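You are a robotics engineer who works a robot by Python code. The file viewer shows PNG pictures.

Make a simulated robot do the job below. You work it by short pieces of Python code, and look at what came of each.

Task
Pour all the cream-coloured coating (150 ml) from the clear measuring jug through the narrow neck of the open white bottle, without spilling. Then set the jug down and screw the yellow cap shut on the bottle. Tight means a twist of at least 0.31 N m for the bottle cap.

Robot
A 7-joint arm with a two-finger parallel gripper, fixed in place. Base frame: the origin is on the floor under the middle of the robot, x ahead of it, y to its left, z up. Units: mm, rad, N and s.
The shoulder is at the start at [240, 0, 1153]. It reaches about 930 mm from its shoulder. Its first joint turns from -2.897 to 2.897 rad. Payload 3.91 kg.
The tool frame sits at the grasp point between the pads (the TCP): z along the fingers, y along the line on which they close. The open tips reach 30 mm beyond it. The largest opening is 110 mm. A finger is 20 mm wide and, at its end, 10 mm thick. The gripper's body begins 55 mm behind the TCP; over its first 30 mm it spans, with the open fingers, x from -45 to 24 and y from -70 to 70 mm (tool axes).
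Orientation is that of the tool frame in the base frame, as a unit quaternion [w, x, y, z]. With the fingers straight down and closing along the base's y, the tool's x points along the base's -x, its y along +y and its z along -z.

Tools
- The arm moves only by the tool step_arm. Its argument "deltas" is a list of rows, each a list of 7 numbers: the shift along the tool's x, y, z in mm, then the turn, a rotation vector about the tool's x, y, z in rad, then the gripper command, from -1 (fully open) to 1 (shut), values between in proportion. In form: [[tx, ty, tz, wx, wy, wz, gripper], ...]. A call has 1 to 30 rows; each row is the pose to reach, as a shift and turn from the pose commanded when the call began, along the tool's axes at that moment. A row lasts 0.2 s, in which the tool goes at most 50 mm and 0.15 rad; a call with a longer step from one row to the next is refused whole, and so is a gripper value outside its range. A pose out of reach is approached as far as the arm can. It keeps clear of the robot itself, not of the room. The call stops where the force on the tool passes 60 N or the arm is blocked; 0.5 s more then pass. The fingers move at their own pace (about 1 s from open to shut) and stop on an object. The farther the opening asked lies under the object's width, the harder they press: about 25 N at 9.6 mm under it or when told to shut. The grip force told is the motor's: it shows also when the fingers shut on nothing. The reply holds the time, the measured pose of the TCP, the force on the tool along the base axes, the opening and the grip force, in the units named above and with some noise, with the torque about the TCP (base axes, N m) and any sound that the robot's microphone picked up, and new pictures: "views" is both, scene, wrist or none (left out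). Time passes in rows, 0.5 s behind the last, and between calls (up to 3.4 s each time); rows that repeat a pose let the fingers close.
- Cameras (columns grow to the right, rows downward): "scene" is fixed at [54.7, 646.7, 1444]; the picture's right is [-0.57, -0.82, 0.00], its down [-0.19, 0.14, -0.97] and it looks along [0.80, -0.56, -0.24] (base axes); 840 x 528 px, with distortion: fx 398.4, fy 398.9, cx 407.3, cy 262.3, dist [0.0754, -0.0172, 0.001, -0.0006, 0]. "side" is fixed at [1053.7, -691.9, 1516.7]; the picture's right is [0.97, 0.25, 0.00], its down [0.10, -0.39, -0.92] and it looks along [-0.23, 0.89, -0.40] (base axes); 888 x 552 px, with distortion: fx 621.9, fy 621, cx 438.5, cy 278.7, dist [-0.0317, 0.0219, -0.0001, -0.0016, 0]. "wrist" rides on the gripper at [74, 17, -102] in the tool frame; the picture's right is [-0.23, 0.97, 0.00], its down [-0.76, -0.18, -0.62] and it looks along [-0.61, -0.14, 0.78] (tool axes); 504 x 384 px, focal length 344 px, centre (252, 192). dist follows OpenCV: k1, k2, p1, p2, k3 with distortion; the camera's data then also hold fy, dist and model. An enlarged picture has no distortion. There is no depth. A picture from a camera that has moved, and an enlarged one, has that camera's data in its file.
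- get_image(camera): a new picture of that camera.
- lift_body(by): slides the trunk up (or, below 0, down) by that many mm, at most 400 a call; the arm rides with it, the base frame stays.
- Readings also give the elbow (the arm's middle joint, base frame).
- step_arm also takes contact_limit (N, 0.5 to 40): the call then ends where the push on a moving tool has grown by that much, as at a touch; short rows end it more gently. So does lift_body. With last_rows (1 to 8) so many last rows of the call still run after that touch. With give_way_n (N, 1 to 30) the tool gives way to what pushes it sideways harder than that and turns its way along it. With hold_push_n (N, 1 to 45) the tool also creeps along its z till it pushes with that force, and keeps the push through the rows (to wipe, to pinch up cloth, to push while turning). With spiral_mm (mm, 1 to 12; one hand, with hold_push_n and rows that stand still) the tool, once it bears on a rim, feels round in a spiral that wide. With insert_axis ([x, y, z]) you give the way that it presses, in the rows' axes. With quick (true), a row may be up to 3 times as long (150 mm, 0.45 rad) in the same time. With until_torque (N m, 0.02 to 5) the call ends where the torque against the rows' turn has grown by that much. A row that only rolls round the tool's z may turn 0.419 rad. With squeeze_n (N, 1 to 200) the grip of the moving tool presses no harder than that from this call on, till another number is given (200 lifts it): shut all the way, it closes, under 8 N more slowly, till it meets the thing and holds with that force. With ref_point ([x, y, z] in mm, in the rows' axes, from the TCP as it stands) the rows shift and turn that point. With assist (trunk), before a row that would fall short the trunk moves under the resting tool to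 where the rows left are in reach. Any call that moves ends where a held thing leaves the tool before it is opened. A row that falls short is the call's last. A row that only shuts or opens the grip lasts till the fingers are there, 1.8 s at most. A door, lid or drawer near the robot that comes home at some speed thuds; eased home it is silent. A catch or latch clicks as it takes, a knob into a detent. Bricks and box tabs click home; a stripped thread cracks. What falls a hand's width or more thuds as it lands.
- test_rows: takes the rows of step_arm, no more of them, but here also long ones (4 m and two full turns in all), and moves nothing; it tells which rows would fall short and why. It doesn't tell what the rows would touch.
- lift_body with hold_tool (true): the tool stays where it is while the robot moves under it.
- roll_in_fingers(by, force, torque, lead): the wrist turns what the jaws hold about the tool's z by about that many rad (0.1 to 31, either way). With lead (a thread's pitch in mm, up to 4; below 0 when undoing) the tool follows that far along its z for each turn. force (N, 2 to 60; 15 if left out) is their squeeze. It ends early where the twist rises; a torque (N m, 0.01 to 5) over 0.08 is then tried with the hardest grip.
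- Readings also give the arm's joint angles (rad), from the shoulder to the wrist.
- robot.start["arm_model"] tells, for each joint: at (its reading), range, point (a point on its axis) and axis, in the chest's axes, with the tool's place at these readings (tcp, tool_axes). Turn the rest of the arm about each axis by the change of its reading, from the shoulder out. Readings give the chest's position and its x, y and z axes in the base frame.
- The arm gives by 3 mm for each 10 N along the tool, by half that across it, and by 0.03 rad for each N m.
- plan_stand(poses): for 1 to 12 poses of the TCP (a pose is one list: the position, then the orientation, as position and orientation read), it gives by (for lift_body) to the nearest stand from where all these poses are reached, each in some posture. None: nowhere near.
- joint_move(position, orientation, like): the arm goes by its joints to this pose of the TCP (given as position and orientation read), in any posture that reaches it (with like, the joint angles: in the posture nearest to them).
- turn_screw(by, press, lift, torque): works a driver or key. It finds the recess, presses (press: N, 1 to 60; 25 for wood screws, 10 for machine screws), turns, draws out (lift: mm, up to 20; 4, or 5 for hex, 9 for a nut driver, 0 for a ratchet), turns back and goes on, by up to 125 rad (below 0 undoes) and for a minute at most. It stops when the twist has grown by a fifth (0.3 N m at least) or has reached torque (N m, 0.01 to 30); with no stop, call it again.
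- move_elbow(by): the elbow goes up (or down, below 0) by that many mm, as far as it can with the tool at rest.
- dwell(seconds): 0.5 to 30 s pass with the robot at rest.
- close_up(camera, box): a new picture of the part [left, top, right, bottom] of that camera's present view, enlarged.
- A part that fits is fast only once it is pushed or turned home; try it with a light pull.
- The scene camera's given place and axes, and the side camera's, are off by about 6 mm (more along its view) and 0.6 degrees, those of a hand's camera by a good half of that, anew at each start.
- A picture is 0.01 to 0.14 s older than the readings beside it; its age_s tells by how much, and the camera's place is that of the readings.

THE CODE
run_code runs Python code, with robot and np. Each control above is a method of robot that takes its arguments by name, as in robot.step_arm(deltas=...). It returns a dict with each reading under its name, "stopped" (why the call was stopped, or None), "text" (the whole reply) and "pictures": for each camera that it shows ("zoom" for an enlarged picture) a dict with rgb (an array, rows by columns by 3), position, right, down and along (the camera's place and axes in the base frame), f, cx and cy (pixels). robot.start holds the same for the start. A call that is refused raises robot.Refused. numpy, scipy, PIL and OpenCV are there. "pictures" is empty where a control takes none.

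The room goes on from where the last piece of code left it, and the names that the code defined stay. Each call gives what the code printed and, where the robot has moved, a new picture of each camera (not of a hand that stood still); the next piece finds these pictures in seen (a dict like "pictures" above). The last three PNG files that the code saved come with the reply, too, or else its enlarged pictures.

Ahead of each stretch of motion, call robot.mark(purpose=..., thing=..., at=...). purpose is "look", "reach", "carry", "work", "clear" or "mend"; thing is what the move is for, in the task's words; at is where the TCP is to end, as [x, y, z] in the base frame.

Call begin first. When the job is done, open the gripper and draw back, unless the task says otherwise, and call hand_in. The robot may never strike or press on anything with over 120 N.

Request:
begin()

```text
The code runs in /workdir/runs/start0.
time_s: 0.0
position: [424.2, 229.1, 1344.0]
orientation: [0.0, 0.0, 1.0, 0.0]
force: [0.6, 1.6, -0.4]
wrist_torque: [0.01, 0.0, 0.02]
opening: 109.7
grasp_force: 0.2
joint angles: [0.342, 2.155, -0.785, 1.838, -0.709, 2.009, -1.196]
elbow: [518.5, -72.9, 1372.3]
trunk travel left (down, up): [-668.0, 14.0]
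chest position: [139.9, -1.0, 1152.9]
chest axes: [[1.0, 0.0004, 0.0], [-0.0004, 1.0, 0.0], [0.0, 0.0, 1.0]]
at 0 s; pictures: scene, wrist, side
```

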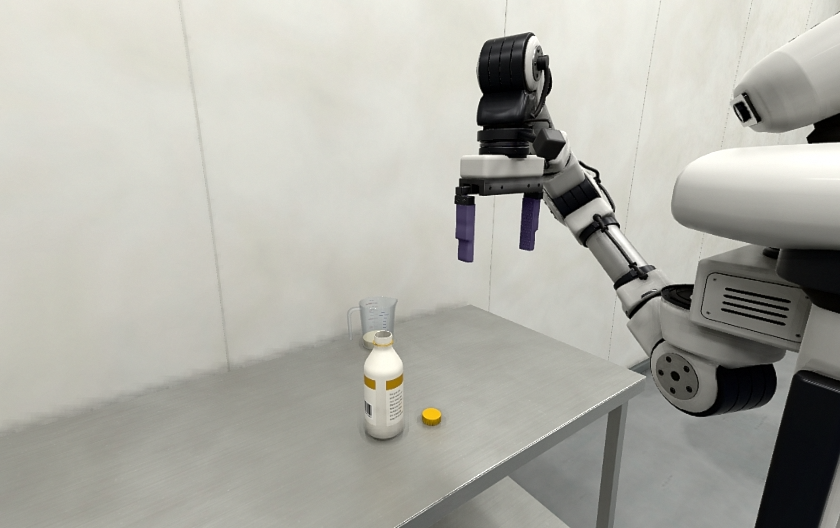

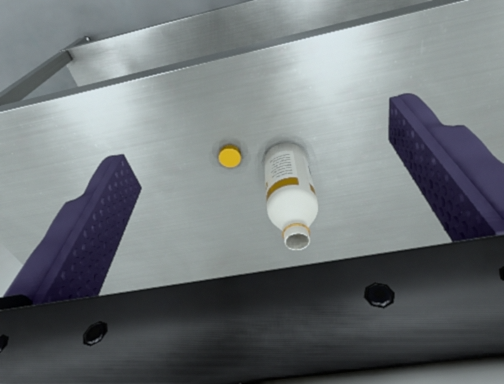

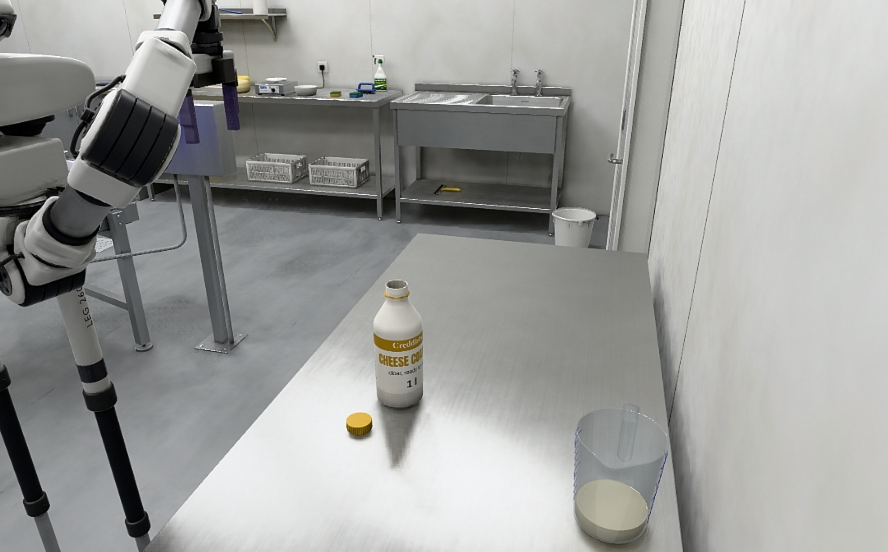

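```python
import json
print({k:(v if k!='pictures' else None) for k,v in robot.start.items()})
for k,p in robot.start['pictures'].items():
    print(k,{a:b for a,b in p.items() if a!='rgb'})
from PIL import Image
Z={}
def cu(name,cam,box):
    r=robot.close_up(camera=cam,box=box); p=r['pictures']['zoom']; Z[name]=p
    Image.fromarray(p['rgb']).save(name+'.png'); print(name,p['rgb'].shape,{a:b for a,b in p.items() if a!='rgb'})
    return p
cu('sc_jug','scene',[330,280,430,360]);cu('sd_jug','side',[530,390,710,552]);cu('sd_bot','side',[310,265,470,445])
```

```text
{'stopped': None, 'text': 'time_s: 0.0\nposition: [424.2, 229.1, 1344.0]\norientation: [0.0, 0.0, 1.0, 0.0]\nforce: [0.6, 1.6, -0.4]\nwrist_torque: [0.01, 0.0, 0.02]\nopening: 109.7\ngrasp_force: 0.2\njoint angles: [0.342, 2.155, -0.785, 1.838, -0.709, 2.009, -1.196]\nelbow: [518.5, -72.9, 1372.3]\ntrunk travel left (down, up): [-668.0, 14.0]\nchest position: [139.9, -1.0, 1152.9]\nchest axes: [[1.0, 0.0004, 0.0], [-0.0004, 1.0, 0.0], [0.0, 0.0, 1.0]]', 'time_s': 0.0, 'position': [424.2, 229.1, 1344.0], 'orientation': [0.0, 0.0, 1.0, 0.0], 'force': [0.6, 1.6, -0.4], 'wrist_torque': [0.01, 0.0, 0.02], 'opening': 109.7, 'grasp_force': 0.2, 'joint angles': [0.342, 2.155, -0.785, 1.838, -0.709, 2.009, -1.196], 'elbow': [518.5, -72.9, 1372.3], 'trunk travel left (down, up)': [-668.0, 14.0], 'chest position': [139.9, -1.0, 1152.9], 'chest axes': [[1.0, 0.0004, 0.0], [-0.0004, 1.0, 0.0], [0.0, 0.0, 1.0]], 'pictures': None, 'arm_model': {'at': [0.34243, 2.15548, -0.7847, 1.83713, -0.70843, 2.0087, -1.19485], 'range': [[-2.86234, 2.86234], [-1.15192, 2.16421], [-2.56563, 2.56563], [0.03491, 2.56563], [-2.86234, 2.86234], [-2.00713, 2.00713], [-3.00197, 3.00197]], 'point': [[100.0, 0.0, 100.0], [100.0, 0.0, 0.0], [184.8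, -30.2, 59.6], [378.2, -72.7, 219.5], [365.4, 22.2, 292.6], [283.9, 228.4, 396.4], [283.9, 228.4, 326.4]], 'axis': [[0.0, 0.0, -1.0], [-0.3357, -0.942, 0.0], [0.7855, -0.28, 0.5519], [-0.6049, -0.5357, 0.5892], [-0.3328, 0.8423, 0.4241], [-0.93, -0.3675, 0.0], [-0.0001, 0.0001, -1.0]], 'slides': [False, False, False, False, False, False, False], 'tcp': [283.9, 228.4, 191.4], 'tool_axes': [[-1.0, -0.0004, 0.0001], [-0.0004, 1.0, 0.0001], [-0.0001, 0.0001, -1.0]]}}
scene {'position': array([  54.7,  646.7, 1444. ]), 'right': array([-0.574 , -0.8189,  0.    ]), 'down': array([-0.1944,  0.1363, -0.9714]), 'along': array([ 0.7954, -0.5576, -0.2374]), 'f': 398.4, 'cx': 407.3, 'cy': 262.3, 'fy': 398.9, 'dist': array([ 0.0754, -0.0172,  0.001 , -0.0006,  0.    ]), 'model': 'radial', 'age_s': 0.038}
wrist {'position': array([ 349.2,  245.6, 1446.1]), 'right': array([ 2.285e-01,  9.735e-01, -4.000e-04]), 'down': array([ 0.7615, -0.1785,  0.6231]), 'along': array([ 0.6066, -0.1426, -0.7821]), 'f': 344.3, 'cx': 252.0, 'cy': 192.0, 'age_s': 0.047}
side {'position': array([1053.7, -691.9, 1516.7]), 'right': array([0.9689, 0.2474, 0.    ]), 'down': array([ 0.0998, -0.3908, -0.9151]), 'along': array([-0.2264,  0.8866, -0.4033]), 'f': 621.9, 'cx': 438.5, 'cy': 278.7, 'fy': 621.0, 'dist': array([-0.0317,  0.0219, -0.0001, -0.0016,  0.    ]), 'model': 'radial', 'age_s': 0.043}
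sc_jug (526, 840, 3) {'position': array([  54.7,  646.7, 1444. ]), 'right': array([-0.574 , -0.8189,  0.    ]), 'down': array([-0.1944,  0.1363, -0.9714]), 'along': array([ 0.7954, -0.5576, -0.2374]), 'f': 2637.9, 'cx': 599.9, 'cy': -116.8, 'age_s': 0.038}
sd_jug (549, 888, 3) {'position': array([1053.7, -691.9, 1516.7]), 'right': array([0.9689, 0.2474, 0.    ]), 'down': array([ 0.0998, -0.3908, -0.9151]), 'along': array([-0.2264,  0.8866, -0.4033]), 'f': 2072.2, 'cx': -166.8, 'cy': -372.4, 'age_s': 0.043}
sd_bot (549, 888, 3) {'position': array([1053.7, -691.9, 1516.7]), 'right': array([0.9689, 0.2474, 0.    ]), 'down': array([ 0.0998, -0.3908, -0.9151]), 'along': array([-0.2264,  0.8866, -0.4033]), 'f': 1890.0, 'cx': 591.4, 'cy': 41.7, 'age_s': 0.043}
at 0 s; pictures: sc_jug.png, sd_jug.png, sd_bot.png
```

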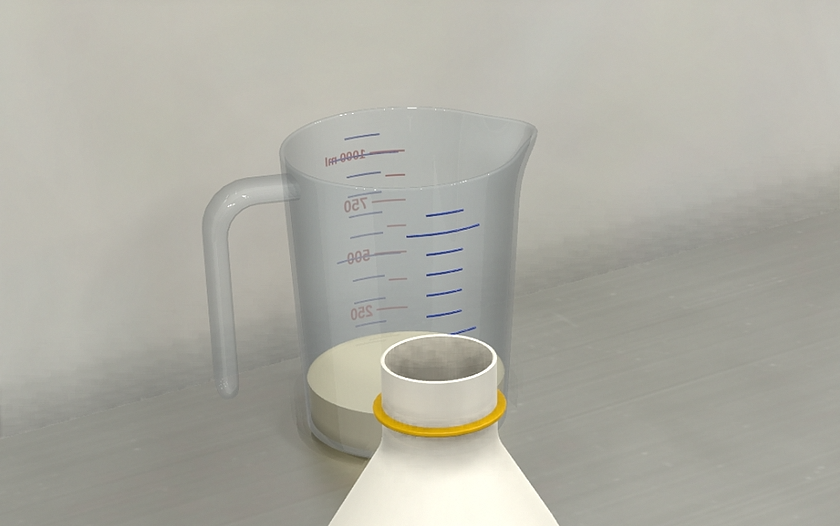

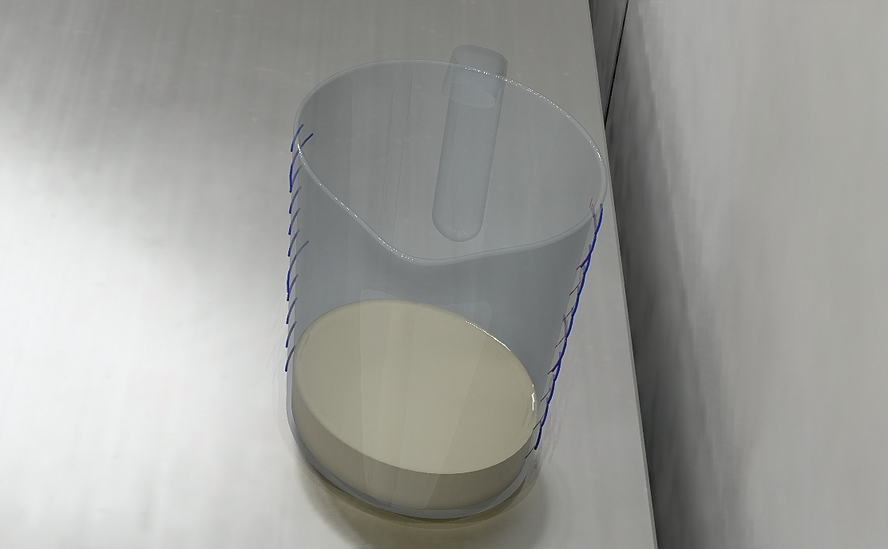

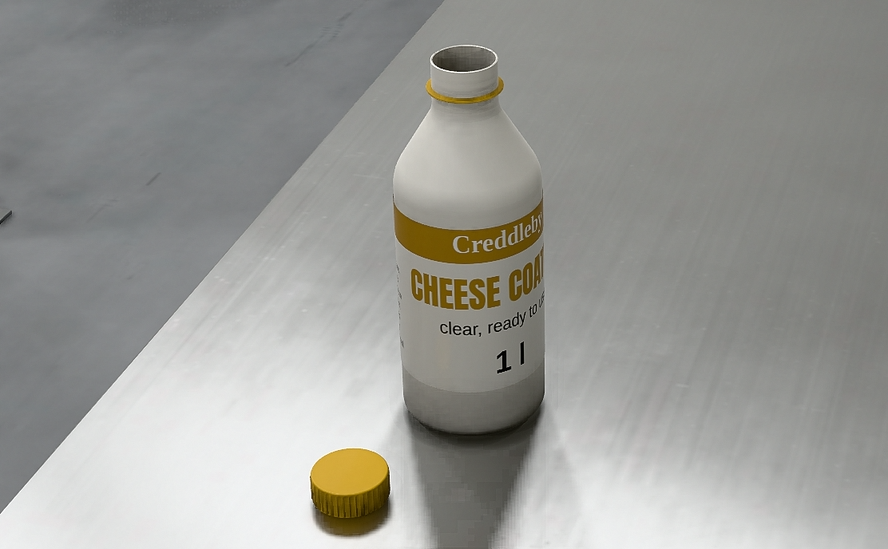

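```python
cu('sc_bot','scene',[340,320,460,445]);cu('w_bot','wrist',[200,130,340,260]);cu('sd_neck','side',[360,268,435,318])
```

```text
sc_bot (526, 840, 3) {'position': array([  54.7,  646.7, 1444. ]), 'right': array([-0.574 , -0.8189,  0.    ]), 'down': array([-0.1944,  0.1363, -0.9714]), 'along': array([ 0.7954, -0.5576, -0.2374]), 'f': 1713.9, 'cx': 450.9, 'cy': -246.9, 'age_s': 0.038}
w_bot (384, 504, 3) {'position': array([ 349.2,  245.6, 1446.1]), 'right': array([ 2.285e-01,  9.735e-01, -4.000e-04]), 'down': array([ 0.7615, -0.1785,  0.6231]), 'along': array([ 0.6066, -0.1426, -0.7821]), 'f': 1017.0, 'cx': 198.8, 'cy': 183.1, 'age_s': 0.047}
sd_neck (549, 888, 3) {'position': array([1053.7, -691.9, 1516.7]), 'right': array([0.9689, 0.2474, 0.    ]), 'down': array([ 0.0998, -0.3908, -0.9151]), 'along': array([-0.2264,  0.8866, -0.4033]), 'f': 6819.9, 'cx': 893.5, 'cy': 117.4, 'age_s': 0.043}
at 0 s; pictures: sc_bot.png, w_bot.png, sd_neck.png
```

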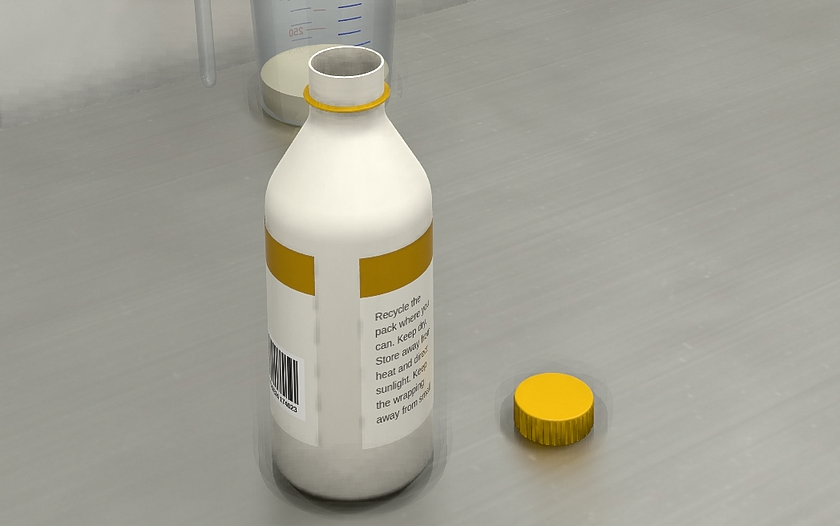

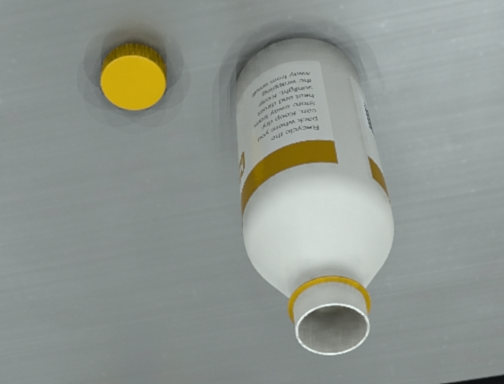

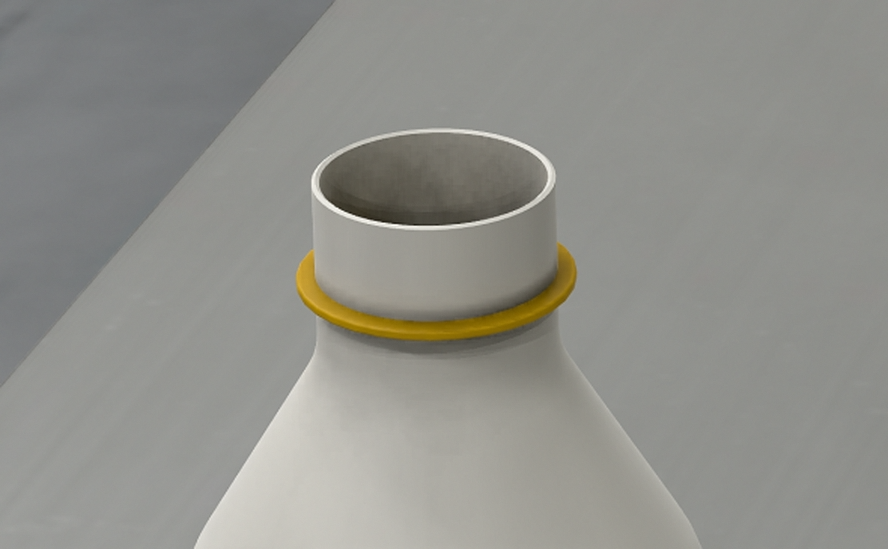

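```python
import cv2
from scipy.spatial.transform import Rotation as Rot
from scipy.optimize import least_squares
np.set_printoptions(precision=2,suppress=True)
def ray(p,u,v):
    if 'dist' in p and p.get('dist') is not None:
        K=np.array([[p['f'],0,p['cx']],[0,p.get('fy',p['f']),p['cy']],[0,0,1]])
        x,y=cv2.undistortPoints(np.array([[[u,v]]],float),K,np.array(p['dist']))[0,0]
    else: x=(u-p['cx'])/p['f'];y=(v-p['cy'])/p['f']
    d=p['along']+x*p['right']+y*p['down'];return np.array(p['position'],float),d/np.linalg.norm(d)
def proj(p,X):
    X=np.atleast_2d(X)-p['position'];z=X@p['along'];x=X@p['right']/z;y=X@p['down']/z
    if 'dist' in p and p.get('dist') is not None:
        k1,k2,p1,p2,k3=p['dist'];r2=x*x+y*y;s=1+k1*r2+k2*r2*r2+k3*r2**3
        x,y=x*s+2*p1*x*y+p2*(r2+2*x*x),y*s+p1*(r2+2*y*y)+2*p2*x*y
    return np.c_[p['cx']+p['f']*x,p['cy']+p.get('fy',p['f'])*y]
def tri(obs):
    A=np.zeros((3,3));b=np.zeros(3);R=[ray(*o) for o in obs]
    for o,d in R:
        M=np.eye(3)-np.outer(d,d);A+=M;b+=M@o
    X=np.linalg.solve(A,b);return X,[round(float(np.linalg.norm(np.cross(X-o,d))),1) for o,d in R]
def onz(p,u,v,z):
    o,d=ray(p,u,v);return o+d*(z-o[2])/d[2]
neck=[(Z['sc_bot'],346,62),(Z['w_bot'],332,329),(Z['sd_neck'],433.5,179)]
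cap=[(Z['sc_bot'],553.5,396.5),(Z['w_bot'],133,82.5),(Z['sd_bot'],349.5,471.5)]
for n,o in (('neck',neck),('cap',cap)):
    print(n,tri(o))
    for i,j in((0,1),(0,2),(1,2)):print('  ',i,j,tri([o[i],o[j]]))
print('spout',tri([(Z['sc_jug'],537,127),(Z['sd_jug'],418,262)]))
print('handle end',tri([(Z['sc_jug'],228,390),(Z['sd_jug'],456,228)]))
print('liq',tri([(Z['sc_jug'],406,371),(Z['sd_jug'],415,386)]))
print('rim',tri([(Z['sc_jug'],403,148),(Z['sd_jug'],450,158)]))
```

```text
neck (array([ 745.91,  224.86, 1081.8 ]), [3.6, 3.2, 0.5])
   0 1 (array([ 743.61,  225.72, 1083.67]), [3.3, 3.3])
   0 2 (array([ 747.55,  224.45, 1082.99]), [1.9, 1.9])
   1 2 (array([ 744.93,  224.72, 1080.1 ]), [1.4, 1.4])
cap (array([706.12, 118.09, 870.11]), [3.1, 3.9, 1.0])
   0 1 (array([702.7 , 119.74, 873.75]), [3.3, 3.3])
   0 2 (array([708.26, 117.92, 871.15]), [1.0, 1.0])
   1 2 (array([704.95, 118.08, 868.46]), [2.3, 2.3])
spout (array([1113.96,  -59.47, 1003.26]), [3.0, 3.0])
handle end (array([1143.22,  104.96,  891.22]), [2.7, 2.7])
liq (array([1127.07,   11.54,  882.33]), [4.1, 4.1])
rim (array([1127.51,   10.47, 1000.91]), [4.6, 4.6])
at 0 s; pictures: none, as the robot has not moved
```

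```python
cu('sc_grip','scene',[430,120,590,275]);cu('sd_grip','side',[150,30,280,155]);cu('sc_hand','scene',[335,290,405,355])
```

```text
sc_grip (526, 840, 3) {'position': array([  54.7,  646.7, 1444. ]), 'right': array([-0.57, -0.82,  0.  ]), 'down': array([-0.19,  0.14, -0.97]), 'along': array([ 0.8 , -0.56, -0.24]), 'f': 1363.6, 'cx': 73.1, 'cy': 482.3, 'age_s': 0.038}
sd_grip (549, 888, 3) {'position': array([1053.7, -691.9, 1516.7]), 'right': array([0.97, 0.25, 0.  ]), 'down': array([ 0.1 , -0.39, -0.92]), 'along': array([-0.23,  0.89, -0.4 ]), 'f': 2697.8, 'cx': 1417.6, 'cy': 1088.0, 'age_s': 0.043}
sc_hand (526, 840, 3) {'position': array([  54.7,  646.7, 1444. ]), 'right': array([-0.57, -0.82,  0.  ]), 'down': array([-0.19,  0.14, -0.97]), 'along': array([ 0.8 , -0.56, -0.24]), 'f': 3241.9, 'cx': 722.5, 'cy': -224.3, 'age_s': 0.038}
at 0 s; pictures: sc_grip.png, sd_grip.png, sc_hand.png
```

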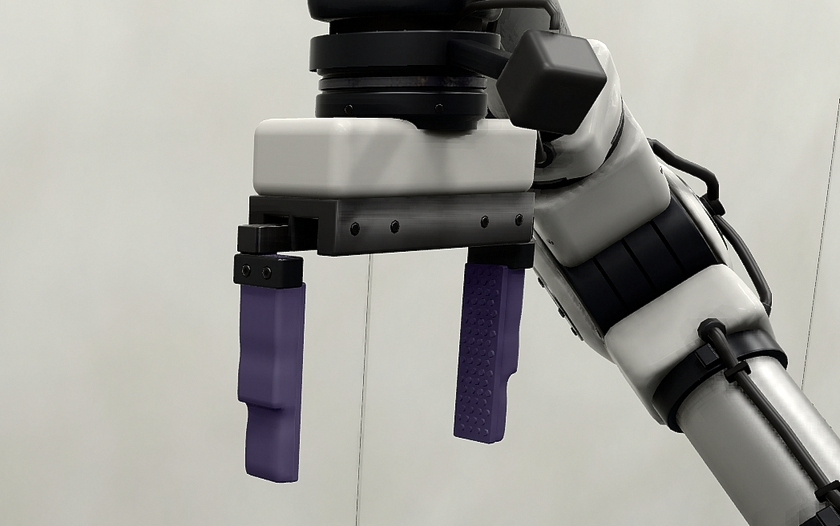

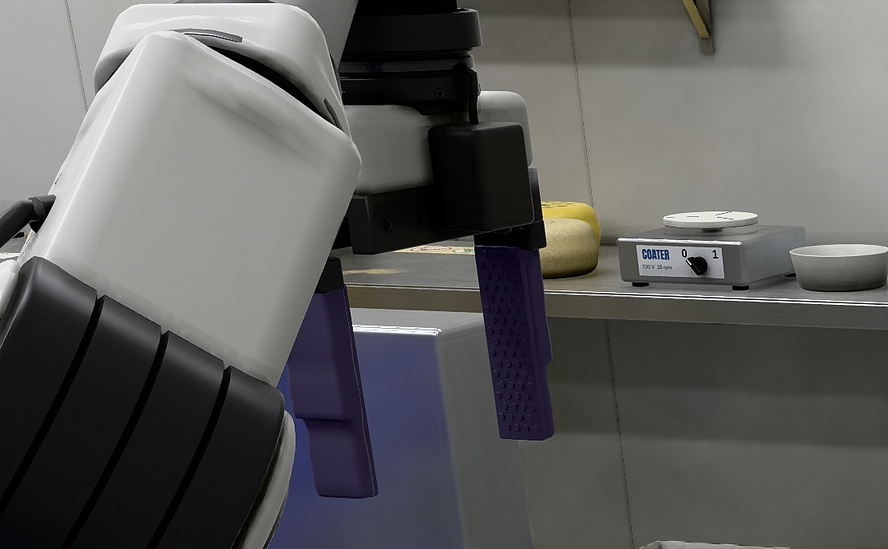

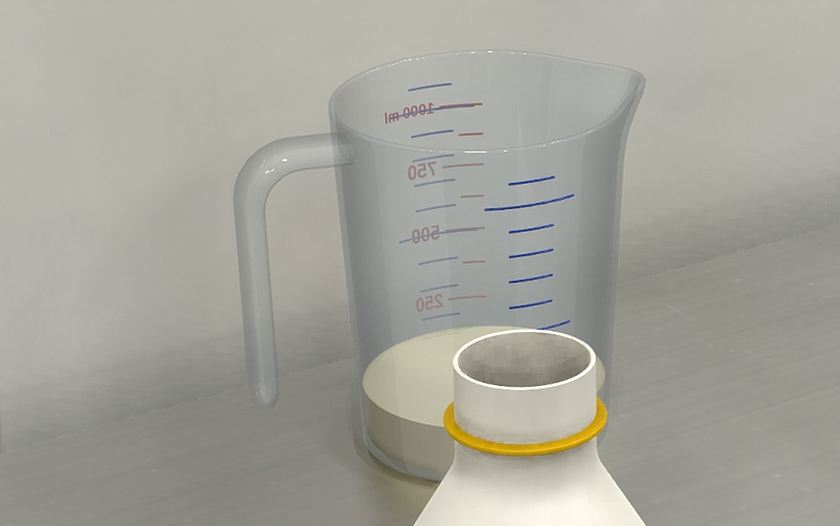

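```python
def camname(p):
    if np.allclose(p['position'],[54.7,646.7,1444],atol=1):return 'scene'
    if np.allclose(p['position'],[1053.7,-691.9,1516.7],atol=1):return 'side'
    return 'wrist'
CAL={'scene':np.zeros(6),'side':np.zeros(6),'wrist':np.zeros(6)}
def cor(p,cal=None):
    c=(cal or CAL)[camname(p)];q=dict(p)
    M=np.c_[p['right'],p['down'],p['along']];U,S,Vt=np.linalg.svd(M);M=U@Vt
    q['position']=np.array(p['position'])+M@c[:3];M2=M@Rot.from_rotvec(c[3:]).as_matrix()
    q['right'],q['down'],q['along']=M2.T;return q
known=[(Z['sc_grip'],(454,436),(434.2,174.25,1314)),(Z['sc_grip'],(491,443),(414.2,174.25,1314)),(Z['sc_grip'],(298,481),(414.2,283.95,1314)),
(Z['sd_grip'],(500,439),(414.2,283.95,1314)),(Z['sd_grip'],(544,440),(434.2,283.95,1314)),(Z['sd_grip'],(378,496),(434.2,174.25,1314))]
for p,uv,X in known: print(uv,proj(p,np.array(X)))
w0=robot.start['pictures']['wrist']
for X in [(434.2,174.25,1314),(414.2,174.25,1314),(434.2,283.95,1314),(414.2,283.95,1314)]:print(proj(w0,np.array(X)))
cu('w_f1','wrist',[90,130,174,194]);cu('w_f2','wrist',[360,80,444,144]);cu('sd_jug_top','side',[560,395,680,485])
```

```text
(454, 436) [[459.79 455.11]]
(491, 443) [[497.37 463.5 ]]
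(298, 481) [[311.37 500.56]]
(500, 439) [[483.05 446.26]]
(544, 440) [[527.24 448.54]]
(378, 496) [[365.8  502.55]]
[[147.73 181.89]]
[[129.17 146.79]]
[[382.91 135.7 ]]
[[383.02  92.53]]
w_f1 (384, 504, 3) {'position': array([ 349.2,  245.6, 1446.1]), 'right': array([ 0.23,  0.97, -0.  ]), 'down': array([ 0.76, -0.18,  0.62]), 'along': array([ 0.61, -0.14, -0.78]), 'f': 2065.8, 'cx': 972.0, 'cy': 372.0, 'age_s': 0.047}
w_f2 (384, 504, 3) {'position': array([ 349.2,  245.6, 1446.1]), 'right': array([ 0.23,  0.97, -0.  ]), 'down': array([ 0.76, -0.18,  0.62]), 'along': array([ 0.61, -0.14, -0.78]), 'f': 2065.8, 'cx': -648.0, 'cy': 672.0, 'age_s': 0.047}
sd_jug_top (549, 888, 3) {'position': array([1053.7, -691.9, 1516.7]), 'right': array([0.97, 0.25, 0.  ]), 'down': array([ 0.1 , -0.39, -0.92]), 'along': array([-0.23,  0.89, -0.4 ]), 'f': 3735.6, 'cx': -654.4, 'cy': -702.0, 'age_s': 0.043}
at 0 s; pictures: w_f1.png, w_f2.png, sd_jug_top.png
```

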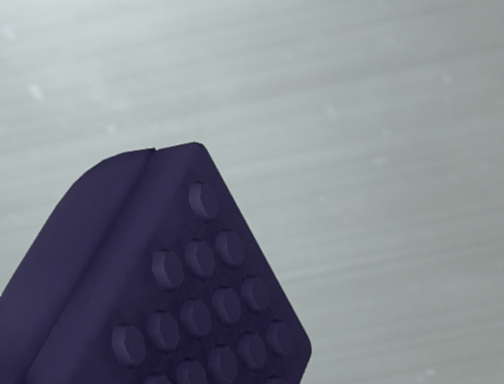

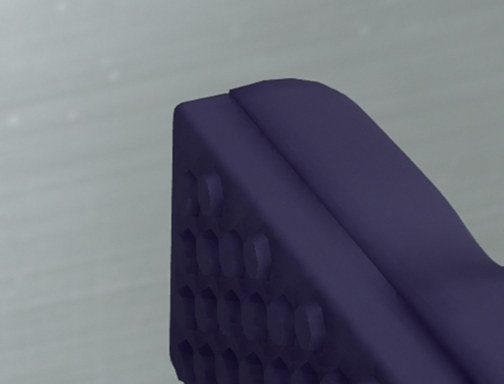

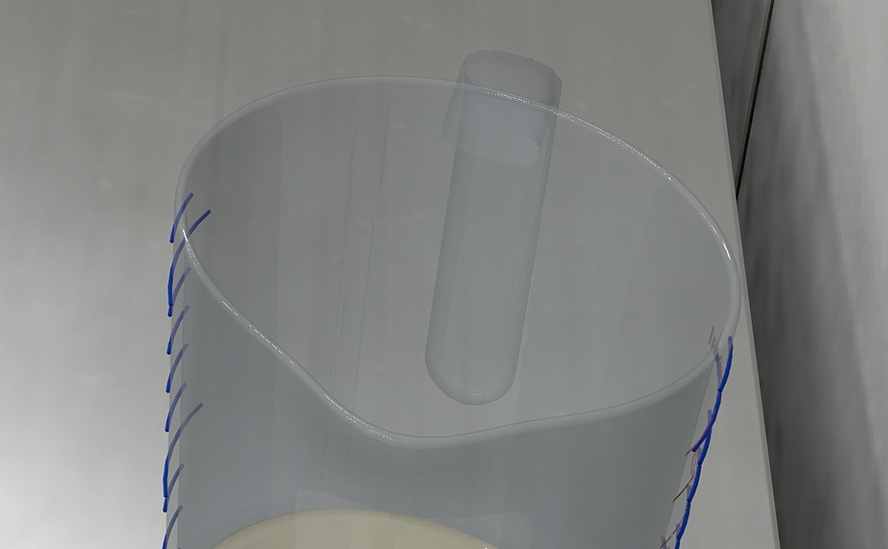

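```python
T0=np.array([424.2,229.1,1344.0])
fobs=[('sc_grip',(454,436),1,-1),('sc_grip',(491,443),-1,-1),('sc_grip',(298,481),-1,1),('sd_grip',(500,439),-1,1),('sd_grip',(544,440),1,1),('sd_grip',(378,496),1,-1),
('w_f1',(201,141),-1,-1),('w_f1',(313,350),1,-1),('w_f2',(173,103),-1,1),('w_f2',(169,364),1,1)]
pobs={'neck':[('sc_hand',(524.5,359)),('w_bot',(332,329)),('sd_neck',(433.5,179))],
'cap':[('sc_bot',(553.5,396.5)),('w_bot',(133,82.5)),('sd_bot',(349.5,471.5))],
'hend':[('sc_hand',(263,402)),('sd_jug_top',(470,392))]}
circ={'liq':[('sc_hand',[(363,382),(375,358),(420,337),(470,327),(510,326),(380,408),(420,422),(605,372)]),('sd_jug',[(293,362),(305,326),(340,304),(380,299),(440,309),(490,335),(525,373),(536,410),(520,450),(490,468),(450,473),(400,466),(350,443),(310,405)])],
'rim':[('sc_hand',[(330,104),(345,82),(400,59),(480,51),(345,129),(400,147),(470,152),(540,146)]),('sd_jug_top',[(178,200),(200,140),(280,92),(390,77),(500,94),(600,130),(690,196),(735,270),(722,352),(670,392),(186,245)])]}
def circres(p,uvs,c,r):
    out=[]
    th=np.linspace(0,2*np.pi,721);P=proj(p,c+r*np.c_[np.cos(th),np.sin(th),0*th])
    for uv in uvs:
        i=np.argmin(np.linalg.norm(P[:-1]-uv,axis=1));t=P[i+1]-P[i-1 if i else -2];t/=np.linalg.norm(t);d=uv-P[i];out.append(d[0]*t[1]-d[1]*t[0])
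    return np.array(out)
def sig(p): return max(1.2,p['f']/ {'scene':398,'side':622,'wrist':344}[camname(p)]*0.3)
def unpack(x): return {'scene':x[:6],'side':x[6:12],'wrist':x[12:18]}
def res(x):
    cal=unpack(x);r=[]
    for k,s in(('scene',1),('side',1),('wrist',.55)): r+=list(cal[k][:3]/(s*np.array([3.5,3.5,6])))+list(cal[k][3:]/(s*.007))
    fx,fy,fz=x[18:21];r+=[(fx-10)/1,(fy-55.5)/1.5,(fz-29)/2]
    for n,uv,sx,sy in fobs: r+=list((proj(cor(Z[n],cal),T0+[sx*fx,sy*fy,-fz])[0]-uv)/(1.5*sig(Z[n])))
    i=21
    for k,o in pobs.items():
        for n,uv in o: r+=list((proj(cor(Z[n],cal),x[i:i+3])[0]-uv)/sig(Z[n])/(3 if k=='hend' else 1))
        i+=3
    for k,o in circ.items():
        for n,uvs in o: r+=list(circres(cor(Z[n],cal),np.array(uvs,float),x[i:i+3],x[i+3])/sig(Z[n]))
        i+=4
    r+=list((x[30:32]-x[34:36])/.3)
    return np.array(r)
x0=np.r_[np.zeros(18),10,55.5,29,746,225,1082,706,118,870,1143,105,891,1127,11,882,50,1127,11,1001,58]
s=least_squares(res,x0,x_scale=np.r_[([3]*3+[.005]*3)*3,np.ones(20)],diff_step=None)
x=s.x;print(s.cost,len(s.fun));CAL=unpack(x)
for k in CAL:print(k,CAL[k][:3],np.degrees(CAL[k][3:]))
print('fing',x[18:21]);print('neck',x[21:24],'cap',x[24:27],'hend',x[27:30],'liq',x[30:34],'rim',x[34:38])
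print(np.sqrt(np.diag(np.linalg.inv(s.jac.T@s.jac)))[21:])
print(s.fun)
```

```text
19.872422318267216 100
scene [3.59 2.37 0.94] [-0.29  0.04  0.21]
side [-2.64 -0.81 -4.62] [-0.04 -0.04 -0.25]
wrist [-0.29 -1.36  0.35] [-0.    0.19  0.04]
fing [ 9.94 56.51 27.66]
neck [ 741.74  225.62 1079.98] cap [703.19 119.23 866.39] hend [1141.95  105.77  883.94] liq [1123.45   13.62  877.7    49.6 ] rim [1123.22   13.59  997.81   59.59]
[1.58 1.2  2.06 1.71 1.58 2.79 3.55 3.21 3.83 3.19 2.23 3.31 0.31 3.14
 2.22 2.78 0.36]
[ 1.03  0.68  0.16 -0.73  0.09  0.53 -0.76 -0.23 -0.77 -0.11 -0.11 -0.63
 -0.15 -0.71  0.11 -0.    0.86  0.2  -0.06  0.67 -0.67  0.03 -0.2   0.19
  0.3   0.21  0.12  0.01 -0.33 -0.11  0.41  0.43 -0.3  -0.5  -0.1   0.45
 -0.04 -0.01  0.33 -0.   -0.33 -0.19 -0.   -0.12  0.01 -0.07  0.    0.11
 -0.18  0.48  0.11 -0.25  0.23 -0.14 -0.13 -0.06  0.07  0.08 -0.04  0.48
  0.05 -0.21 -0.61 -0.05 -0.45  0.15 -1.76 -1.38  0.17  0.79  1.16  1.17
  0.24 -1.81 -1.93 -0.17  0.66  1.84  2.49  0.35 -0.35 -0.95 -0.34 -0.26
 -0.08  0.04 -0.21  0.17 -0.87 -0.17 -0.32  0.82  0.12  0.7   0.31 -0.78
  0.64  0.07  0.76  0.11]
at 0 s; pictures: none, as the robot has not moved
```

```python
NECK=x[21:24].copy();CAP=x[24:27].copy();JC=x[34:36].copy();ZR=x[36]
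C=lambda n:cor(Z[n])
def fitc(obs,c0,r0,free='zr'):
    def f(v):
        c=np.array(c0,float);r=r0;i=0
        for ch in free:
            if ch=='r':r=v[i]
            else:c['xyz'.index(ch)]=v[i]
            i+=1
        return np.concatenate([circres(C(n),np.array(u,float),c,r) for n,u in obs])
    v0=[r0 if ch=='r' else c0['xyz'.index(ch)] for ch in free];s=least_squares(f,v0);return s.x,s.fun
print('neck outer',fitc([('sd_neck',[(311,182),(556,176),(436,128),(430,230)])],NECK,19))
print('neck inner',fitc([('sd_neck',[(319,182),(548,176),(436,133),(430,225)])],NECK,18))
print('ring',fitc([('sd_neck',[(296,284),(577,273),(435,333)])],NECK-[0,0,18],22))
print('cap top',fitc([('sc_bot',[(514,397),(593,397),(553,373),(553,421)]),('sd_bot',[(310,473),(389,470),(350,448),(350,495)])],CAP,21))
print('cap bot',fitc([('sc_bot',[(553,446)]),('sd_bot',[(350,518)])],CAP-[0,0,16],21.5,'z'))
print('bottle base',fitc([('sc_bot',[(355,500),(300,488),(410,484)]),('sd_bot',[(475,434),(430,425),(520,425)])],[*NECK[:2],850],38))
print('jug base',fitc([('sd_jug',[(440,523),(350,496),(300,450),(500,508),(530,478)]),('sc_hand',[(400,476),(362,452),(440,483)])],[*JC,852],52))
print('spout',tri([(C('sc_hand'),645,77),(C('sd_jug_top'),420,445)]))
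for n,uv in (('sc_hand',(645,77)),('sd_jug_top',(420,445)),('sd_jug_top',(400,443))):print(onz(C(n),*uv,ZR))
# handle azimuth from side view
def onplane(p,u,v,P,n):
    o,d=ray(p,u,v);return o+d*((P-o)@n)/(d@n)
for az in (76,78,80,82,84):
    h=np.array([np.cos(np.radians(az)),np.sin(np.radians(az)),0]);n=np.array([h[1],-h[0],0]);P=np.r_[JC,0]
    out=[]
    for uv in [(263,402),(257,300),(250,200),(265,165),(300,151),(340,148),(645,77)]:
        X=onplane(C('sc_hand'),*uv,P,n);out.append(((X-P)@h,X[2],*proj(C('sd_jug_top'),X)[0]))
    print(az,np.array(out).round(1).tolist())
for uv in [(678,530),(648,255)]:print('table back',onz(cor(robot.start['pictures']['side']),*uv,850))
for uv in [(146,551),(417,234)]:print('table front',onz(cor(robot.start['pictures']['side']),*uv,850))
for uv in [(646,378),(470,305),(400,527)]:print('table corner',onz(cor(robot.start['pictures']['scene']),*uv,850))
```

```text
neck outer (array([1080.12,   19.12]), array([ 0.61, -0.17, -0.54, -0.52]))
neck inner (array([1080.1 ,   17.78]), array([-0.01, -0.76,  0.95,  0.93]))
ring (array([1063.94,   22.14]), array([ 0.52, -0.48, -0.07]))
cap top (array([866.51,  21.95]), array([-0.03,  0.44,  0.44, -0.36,  0.01, -0.7 , -0.31,  0.67]))
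cap bot (array([850.72]), array([-0.41,  0.45]))
bottle base (array([856.13,  42.94]), array([ 0.07,  1.09, -0.72, -0.04,  2.07, -2.63]))
jug base (array([853.96,  52.25]), array([-0.83,  2.51,  4.15, -0.23, -1.17, -1.97, -2.49,  0.2 ]))
spout (array([1114.16,  -59.37,  996.97]), [2.5, 2.5])
[1106.73  -56.63  997.81]
[1115.75  -57.16  997.81]
[1111.8   -57.59  997.81]
76 [[92.7, 881.5, 483.7, 408.3], [93.4, 925.7, 507.0, 265.2], [94.6, 968.4, 530.7, 120.8], [88.0, 982.2, 532.2, 88.0], [73.7, 986.1, 521.1, 105.9], [57.5, 985.1, 505.0, 146.0], [-71.8, 998.2, 370.3, 431.6]]
78 [[93.5, 883.0, 472.1, 397.6], [94.2, 927.1, 495.0, 254.8], [95.4, 969.7, 518.2, 110.8], [88.7, 983.4, 520.4, 78.8], [74.4, 987.1, 511.1, 98.0], [58.0, 985.9, 497.2, 139.6], [-72.7, 997.2, 381.0, 442.0]]
80 [[94.4, 884.6, 460.4, 386.8], [95.1, 928.6, 482.8, 244.4], [96.3, 971.1, 505.6, 100.7], [89.6, 984.6, 508.5, 69.3], [75.1, 988.1, 501.0, 89.9], [58.6, 986.6, 489.2, 133.1], [-73.8, 996.3, 392.1, 452.6]]
82 [[95.4, 886.2, 448.4, 375.8], [96.1, 930.1, 470.4, 233.7], [97.3, 972.4, 492.7, 90.3], [90.6, 985.8, 496.4, 59.8], [76.0, 989.1, 490.7, 81.7], [59.3, 987.5, 481.1, 126.5], [-75.0, 995.3, 403.5, 463.7]]
84 [[96.6, 887.8, 436.2, 364.6], [97.3, 931.6, 457.8, 222.8], [98.5, 973.8, 479.5, 79.8], [91.7, 987.1, 484.0, 50.0], [77.0, 990.2, 480.1, 73.2], [60.1, 988.3, 472.7, 119.6], [-76.3, 994.2, 415.4, 475.2]]
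table back [1218.01   14.1   850.  ]
table back [1228.3  1097.81  850.  ]
table front [ 523.89 -204.56  850.  ]
table front [ 521.87 1095.28  850.  ]
table corner [ 514.07 -492.45  850.  ]
table corner [1218.77 -501.46  850.  ]
table corner [515.22 335.6  850.  ]
at 0 s; pictures: none, as the robot has not moved
```

```python
AM=robot.start['arm_model'];Q0=np.array(AM['at']);RNG=np.array(AM['range']);PT=np.array(AM['point']);AX=np.array(AM['axis']);AX/=np.linalg.norm(AX,axis=1)[:,None]
TA=np.array(AM['tool_axes']).T
def fk(q,chest=(139.9,-1,1152.9)):
    R=np.eye(3);t=np.array(chest,float);pts=[];axs=[]
    for i in range(7):
        pts.append(R@PT[i]+t);axs.append(R@AX[i])
        Ri=Rot.from_rotvec(AX[i]*(q[i]-Q0[i])).as_matrix();t=t+R@(PT[i]-Ri@PT[i]);R=R@Ri
    return R@np.array(AM['tcp'])+t,R@TA,np.array(pts),np.array(axs)
p,R,pts,axs=fk(Q0);print(p,pts)
from PIL import ImageDraw
def over(p,name,polys,col=(255,0,0),dots=()):
    im=Image.fromarray(p['rgb']).copy();d=ImageDraw.Draw(im);c=cor(p)
    for P in polys:
        uv=proj(c,np.array(P));d.line([tuple(a) for a in uv],fill=col,width=1)
    for X in dots:
        u,v=proj(c,np.array(X))[0];d.ellipse([u-2,v-2,u+2,v+2],outline=(0,255,0))
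    im.save(name+'.png')
a=cu('sc_arm','scene',[440,20,760,400]);b=cu('sd_arm','side',[0,0,300,320])
over(a,'sc_arm',[np.r_[pts[1:],[p]]],dots=pts);over(b,'sd_arm',[np.r_[pts[1:],[p]]],dots=pts)
for n in('sc_arm','sd_arm'):print([(X-Z[n]['position'])@Z[n]['along']/Z[n]['f'] for X in pts])
```

```text
[ 423.8  227.4 1344.3] [[ 239.9   -1.  1252.9]
 [ 239.9   -1.  1152.9]
 [ 324.7  -31.2 1212.5]
 [ 518.1  -73.7 1372.4]
 [ 505.3   21.2 1445.5]
 [ 423.8  227.4 1549.3]
 [ 423.8  227.4 1479.3]]
sc_arm (526, 840, 3) {'position': array([  54.7,  646.7, 1444. ]), 'right': array([-0.57, -0.82,  0.  ]), 'down': array([-0.19,  0.14, -0.97]), 'along': array([ 0.8 , -0.56, -0.24]), 'f': 562.0, 'cx': 258.2, 'cy': 333.7, 'age_s': 0.038}
sd_arm (549, 888, 3) {'position': array([1053.7, -691.9, 1516.7]), 'right': array([0.97, 0.25, 0.  ]), 'down': array([ 0.1 , -0.39, -0.92]), 'along': array([-0.23,  0.89, -0.4 ]), 'f': 1056.7, 'cx': 778.3, 'cy': 478.5, 'age_s': 0.043}
[np.float64(0.985467508896797), np.float64(1.0277095017793594), np.float64(1.1525144839857653), np.float64(1.4008562989323843), np.float64(1.2577045195729537), np.float64(0.8939245551601422), np.float64(0.923493950177936)]
[np.float64(0.8547239519258067), np.float64(0.8928899403804297), np.float64(0.8266358285227594), np.float64(0.6885134380618907), np.float64(0.7429802025172708), np.float64(0.8938328380808176), np.float64(0.9205490299990536)]
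at 0 s; pictures: sc_arm.png, sd_arm.png
```

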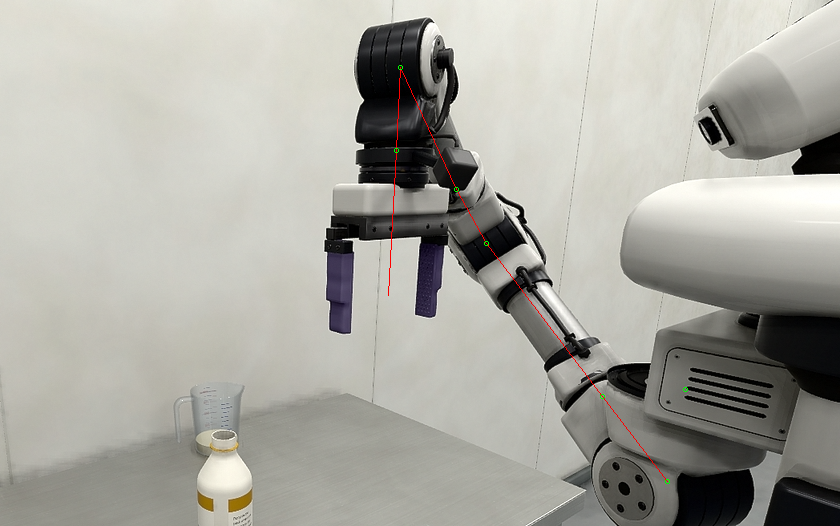

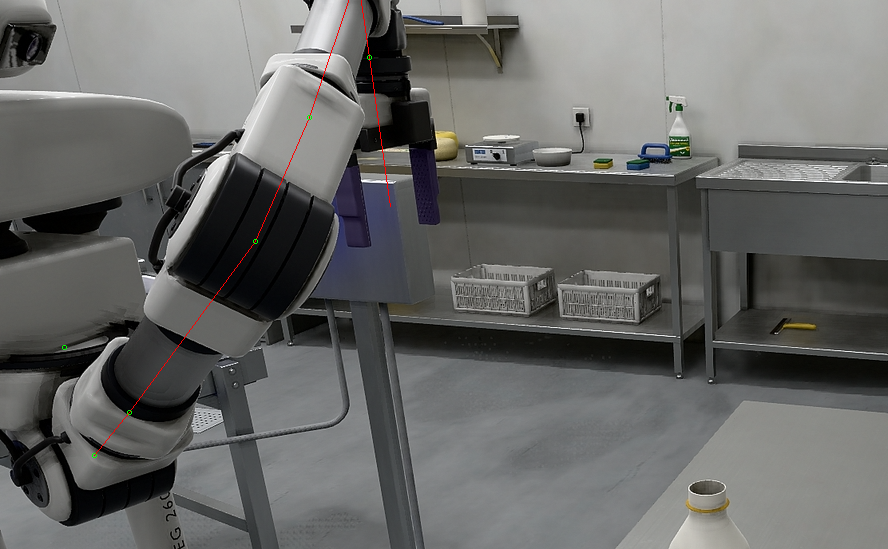

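```python
from scipy.interpolate import CubicSpline,PchipInterpolator
from scipy.spatial.transform import RotationSpline,Slerp
def Rq(q): return Rot.from_quat([q[1],q[2],q[3],q[0]])
def qR(R): q=R.as_quat();return [float(q[3]),float(q[0]),float(q[1]),float(q[2])]
RDOWN=Rq([0,0,1,0])
def Rside(az,pitch): # camera below; pitch = degrees under the horizontal
    return Rot.from_euler('z',az,degrees=True)*Rot.from_euler('y',-(90-pitch),degrees=True)*RDOWN
AZ=79.;hdir=np.array([np.cos(np.radians(AZ)),np.sin(np.radians(AZ)),0])
H=np.r_[JC,946]+95*hdir
RG=Rside(AZ-90,13);zg=RG.apply([0,0,1]);PG=H-11*zg
print(H,PG,RG.as_matrix())
def ik(P,R,q0,chest,w=0.0):
    def f(q):
        p,M,_,_=fk(q,chest);return np.r_[(p-P),300*Rot.from_matrix(M@R.as_matrix().T).as_rotvec(),0.3*(q-q0)]
    s=least_squares(f,np.clip(q0,RNG[:,0]+1e-3,RNG[:,1]-1e-3),bounds=(RNG[:,0],RNG[:,1]));return s.x,np.linalg.norm(s.fun[:6])
def botdist(X):
    r=np.hypot(X[...,0]-NECK[0],X[...,1]-NECK[1]);z=X[...,2]
    zs=np.linspace(850,1080,47);rs=np.interp(zs,[850,1005,1052,1080],[44,44,22,22])
    return np.min(np.hypot(np.maximum(r[...,None]-rs,0),z[...,None]-zs),axis=-1)
def clear(q,chest):
    p,M,pts,ax=fk(q,chest);t=np.linspace(0,1,12)[:,None]
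    segs={'elb':(pts[3],pts[4],65),'fore':(pts[4],pts[5],45),'wrist':(pts[5],p-M[:,2]*100,52),'body':(p+M@[-10,-55,-75],p+M@[-10,55,-75],42),'cam':(p+M@[60,14,-110],p+M@[82,19,-110],24),'fing':(p,p+M@[0,0,20],35)}
    return {k:(round(float(botdist(a+(b-a)*t).min()-r)),round(float(min(a[2],b[2])-r-850))) for k,(a,b,r) in segs.items()}
def spline(keys,n,ease=True):
    # keys: list of (pos,Rot); smooth curve through them, n rows
    P=np.array([k[0] for k in keys],float);Rs=Rot.concatenate([k[1] for k in keys])
    d=np.maximum(np.linalg.norm(np.diff(P,axis=0),axis=1)/50,(Rs[:-1].inv()*Rs[1:]).magnitude()/0.15)+1e-6
    u=np.r_[0,np.cumsum(d)]/d.sum();t=np.arange(1,n+1)/n
    if ease:
        a=0.25 if ease is True else ease;v=lambda t:np.minimum(1,np.minimum(np.sin(np.pi/2*np.minimum(t/a,1)),np.sin(np.pi/2*np.minimum((1-t)/a,1))))
        tt=np.linspace(0,1,1001);S=np.cumsum(v(tt));S=(S-S[0])/(S[-1]-S[0]);t=np.interp(t,tt,S)
    t=np.clip(t,0,1)
    Pi=PchipInterpolator(u,P)(t) if len(keys)>2 else P[0]+t[:,None]*(P[1]-P[0])
    Ri=RotationSpline(u,Rs)(t) if len(keys)>2 else Slerp([0,1],Rs)(t)
    return [(Pi[i],Ri[i]) for i in range(n)]
def rows_of(base,poses,g):
    p0,R0=base;g=np.broadcast_to(g,len(poses))
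    return [[*map(float,R0.inv().apply(p-p0)),*map(float,(R0.inv()*R).as_rotvec()),float(gi)] for (p,R),gi in zip(poses,g)]
def steps(base,poses):
    L=[base]+list(poses);return max(np.linalg.norm(a[0]-b[0]) for a,b in zip(L,L[1:])),max((a[1].inv()*b[1]).magnitude() for a,b in zip(L,L[1:]))
gcmd=lambda w:float(np.clip(1-2*w/110,-1,1))
for cz in(1060,1020):
    ch=(139.9,-1,cz);b=(T0+[0,0,cz-1152.9],RDOWN)
    path=spline([b,(np.array([700,150,1250.]),Rside(-5,45)),(np.array([950,125,1150.]),Rside(-11,20)),(PG-70*zg+[0,0,5],RG),(PG,RG)],30)
    q=Q0.copy()
    for i,(P,R) in enumerate(path):
        q,e=ik(P,R,q,ch)
        if i%3==2:print(cz,P.round(),q,round(e,1),fk(q,ch)[2][3].round(),clear(q,ch))
print(robot.plan_stand(poses=[[*map(float,PG),*qR(RG)]])['text'])
```

```text
[1141.35  106.84  946.  ] [1130.83  108.89  948.47] [[-0.22  0.19  0.96]
 [ 0.04  0.98 -0.19]
 [-0.97  0.   -0.22]]
1060 [ 455.  218. 1251.] [ 0.42  2.16 -0.79  1.85 -0.8   2.01 -1.3 ] 4.1 [ 510.  -94. 1282.] {'elb': (344, 367), 'fore': (364, 458), 'wrist': (331, 446), 'body': (315, 432), 'cam': (407, 477), 'fing': (267, 343)}
1060 [ 535.  190. 1251.] [ 0.55  2.16 -0.82  1.85 -1.07  2.01 -1.53] 0.8 [ 496. -129. 1281.] {'elb': (359, 366), 'fore': (371, 455), 'wrist': (292, 443), 'body': (273, 433), 'cam': (353, 455), 'fing': (202, 346)}
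1060 [ 633.  163. 1250.] [ 0.65  2.13 -0.89  1.87 -1.43  1.9  -1.74] 0.0 [ 491. -158. 1268.] {'elb': (359, 353), 'fore': (347, 437), 'wrist': (244, 431), 'body': (223, 426), 'cam': (279, 420), 'fing': (146, 349)}
1060 [ 731.  146. 1248.] [ 0.68  2.1  -1.04  1.84 -1.76  1.71 -1.84] 0.0 [ 493. -168. 1257.] {'elb': (344, 342), 'fore': (295, 417), 'wrist': (198, 411), 'body': (185, 412), 'cam': (197, 384), 'fing': (131, 350)}
1060 [ 834.  134. 1218.] [ 0.63  2.04 -1.26  1.74 -2.06  1.51 -1.83] 0.0 [ 514. -161. 1233.] {'elb': (303, 318), 'fore': (210, 378), 'wrist': (144, 366), 'body': (144, 372), 'cam': (106, 328), 'fing': (140, 323)}
1060 [ 926.  126. 1167.] [ 0.53  1.95 -1.46  1.58 -2.34  1.34 -1.78] 0.0 [ 545. -140. 1195.] {'elb': (249, 280), 'fore': (125, 325), 'wrist': (105, 303), 'body': (126, 313), 'cam': (55, 258), 'fing': (172, 275)}
1060 [ 989.  124. 1094.] [ 0.45  1.82 -1.61  1.44 -2.59  1.2  -1.68] 0.0 [ 570. -120. 1146.] {'elb': (203, 231), 'fore': (50, 257), 'wrist': (43, 220), 'body': (135, 233), 'cam': (78, 173), 'fing': (205, 203)}
1060 [1038.  123.  994.] [ 0.36  1.65 -1.73  1.26 -2.81  1.06 -1.55] 0.0 [ 589.  -93. 1084.] {'elb': (160, 159), 'fore': (39, 147), 'wrist': (32, 116), 'body': (154, 130), 'cam': (118, 66), 'fing': (234, 105)}
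1060 [1099.  116.  955.] [ 0.2   1.56 -1.76  0.86 -2.85  0.84 -1.57] 0.0 [ 600.  -37. 1051.] {'elb': (116, 123), 'fore': (67, 106), 'wrist': (80, 76), 'body': (215, 90), 'cam': (179, 26), 'fing': (295, 66)}
1060 [1131.  109.  948.] [ 0.05  1.53 -1.76  0.53 -2.8   0.66 -1.65] 0.0 [ 601.   15. 1037.] {'elb': (83, 112), 'fore': (69, 100), 'wrist': (112, 69), 'body': (247, 83), 'cam': (211, 19), 'fing': (327, 59)}
1020 [ 455.  218. 1222.] [ 0.42  2.16 -0.78  1.83 -0.79  2.01 -1.3 ] 11.5 [ 509.  -96. 1242.] {'elb': (321, 327), 'fore': (340, 420), 'wrist': (308, 412), 'body': (293, 397), 'cam': (387, 444), 'fing': (252, 310)}
1020 [ 534.  190. 1241.] [ 0.56  2.16 -0.78  1.82 -1.07  2.01 -1.56] 19.8 [ 494. -132. 1242.] {'elb': (344, 327), 'fore': (354, 421), 'wrist': (275, 421), 'body': (257, 409), 'cam': (338, 434), 'fing': (187, 325)}
1020 [ 631.  163. 1249.] [ 0.61  2.16 -0.86  1.76 -1.43  1.96 -1.79] 0.0 [ 489. -143. 1240.] {'elb': (344, 325), 'fore': (340, 418), 'wrist': (244, 430), 'body': (223, 425), 'cam': (280, 419), 'fing': (145, 348)}
1020 [ 729.  146. 1248.] [ 0.65  2.14 -0.99  1.73 -1.74  1.76 -1.91] 0.0 [ 492. -155. 1229.] {'elb': (330, 314), 'fore': (294, 398), 'wrist': (199, 412), 'body': (186, 413), 'cam': (198, 385), 'fing': (131, 350)}
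1020 [ 832.  134. 1218.] [ 0.61  2.07 -1.2   1.66 -2.03  1.54 -1.91] 0.0 [ 513. -151. 1204.] {'elb': (290, 289), 'fore': (211, 359), 'wrist': (145, 367), 'body': (145, 373), 'cam': (107, 329), 'fing': (140, 323)}
1020 [ 925.  126. 1168.] [ 0.52  1.98 -1.4   1.52 -2.29  1.36 -1.86] 0.0 [ 543. -133. 1168.] {'elb': (239, 253), 'fore': (125, 307), 'wrist': (106, 303), 'body': (126, 313), 'cam': (55, 259), 'fing': (171, 275)}
1020 [ 989.  124. 1095.] [ 0.44  1.85 -1.55  1.41 -2.54  1.22 -1.75] 0.0 [ 568. -116. 1120.] {'elb': (198, 205), 'fore': (50, 242), 'wrist': (43, 221), 'body': (135, 233), 'cam': (78, 173), 'fing': (205, 204)}
1020 [1038.  123.  995.] [ 0.36  1.69 -1.68  1.26 -2.76  1.08 -1.63] 0.0 [ 587.  -95. 1060.] {'elb': (156, 143), 'fore': (39, 147), 'wrist': (32, 116), 'body': (154, 130), 'cam': (118, 66), 'fing': (234, 105)}
1020 [1099.  116.  955.] [ 0.21  1.61 -1.71  0.88 -2.8   0.86 -1.65] 0.0 [ 599.  -41. 1028.] {'elb': (116, 107), 'fore': (67, 106), 'wrist': (80, 76), 'body': (215, 90), 'cam': (179, 26), 'fing': (295, 66)}
1020 [1131.  109.  948.] [ 0.07  1.57 -1.71  0.57 -2.76  0.69 -1.74] 0.0 [ 602.    8. 1016.] {'elb': (86, 97), 'fore': (72, 100), 'wrist': (112, 69), 'body': (247, 83), 'cam': (211, 19), 'fing': (327, 59)}
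by: None
at 0 s; pictures: scene, wrist, side
```

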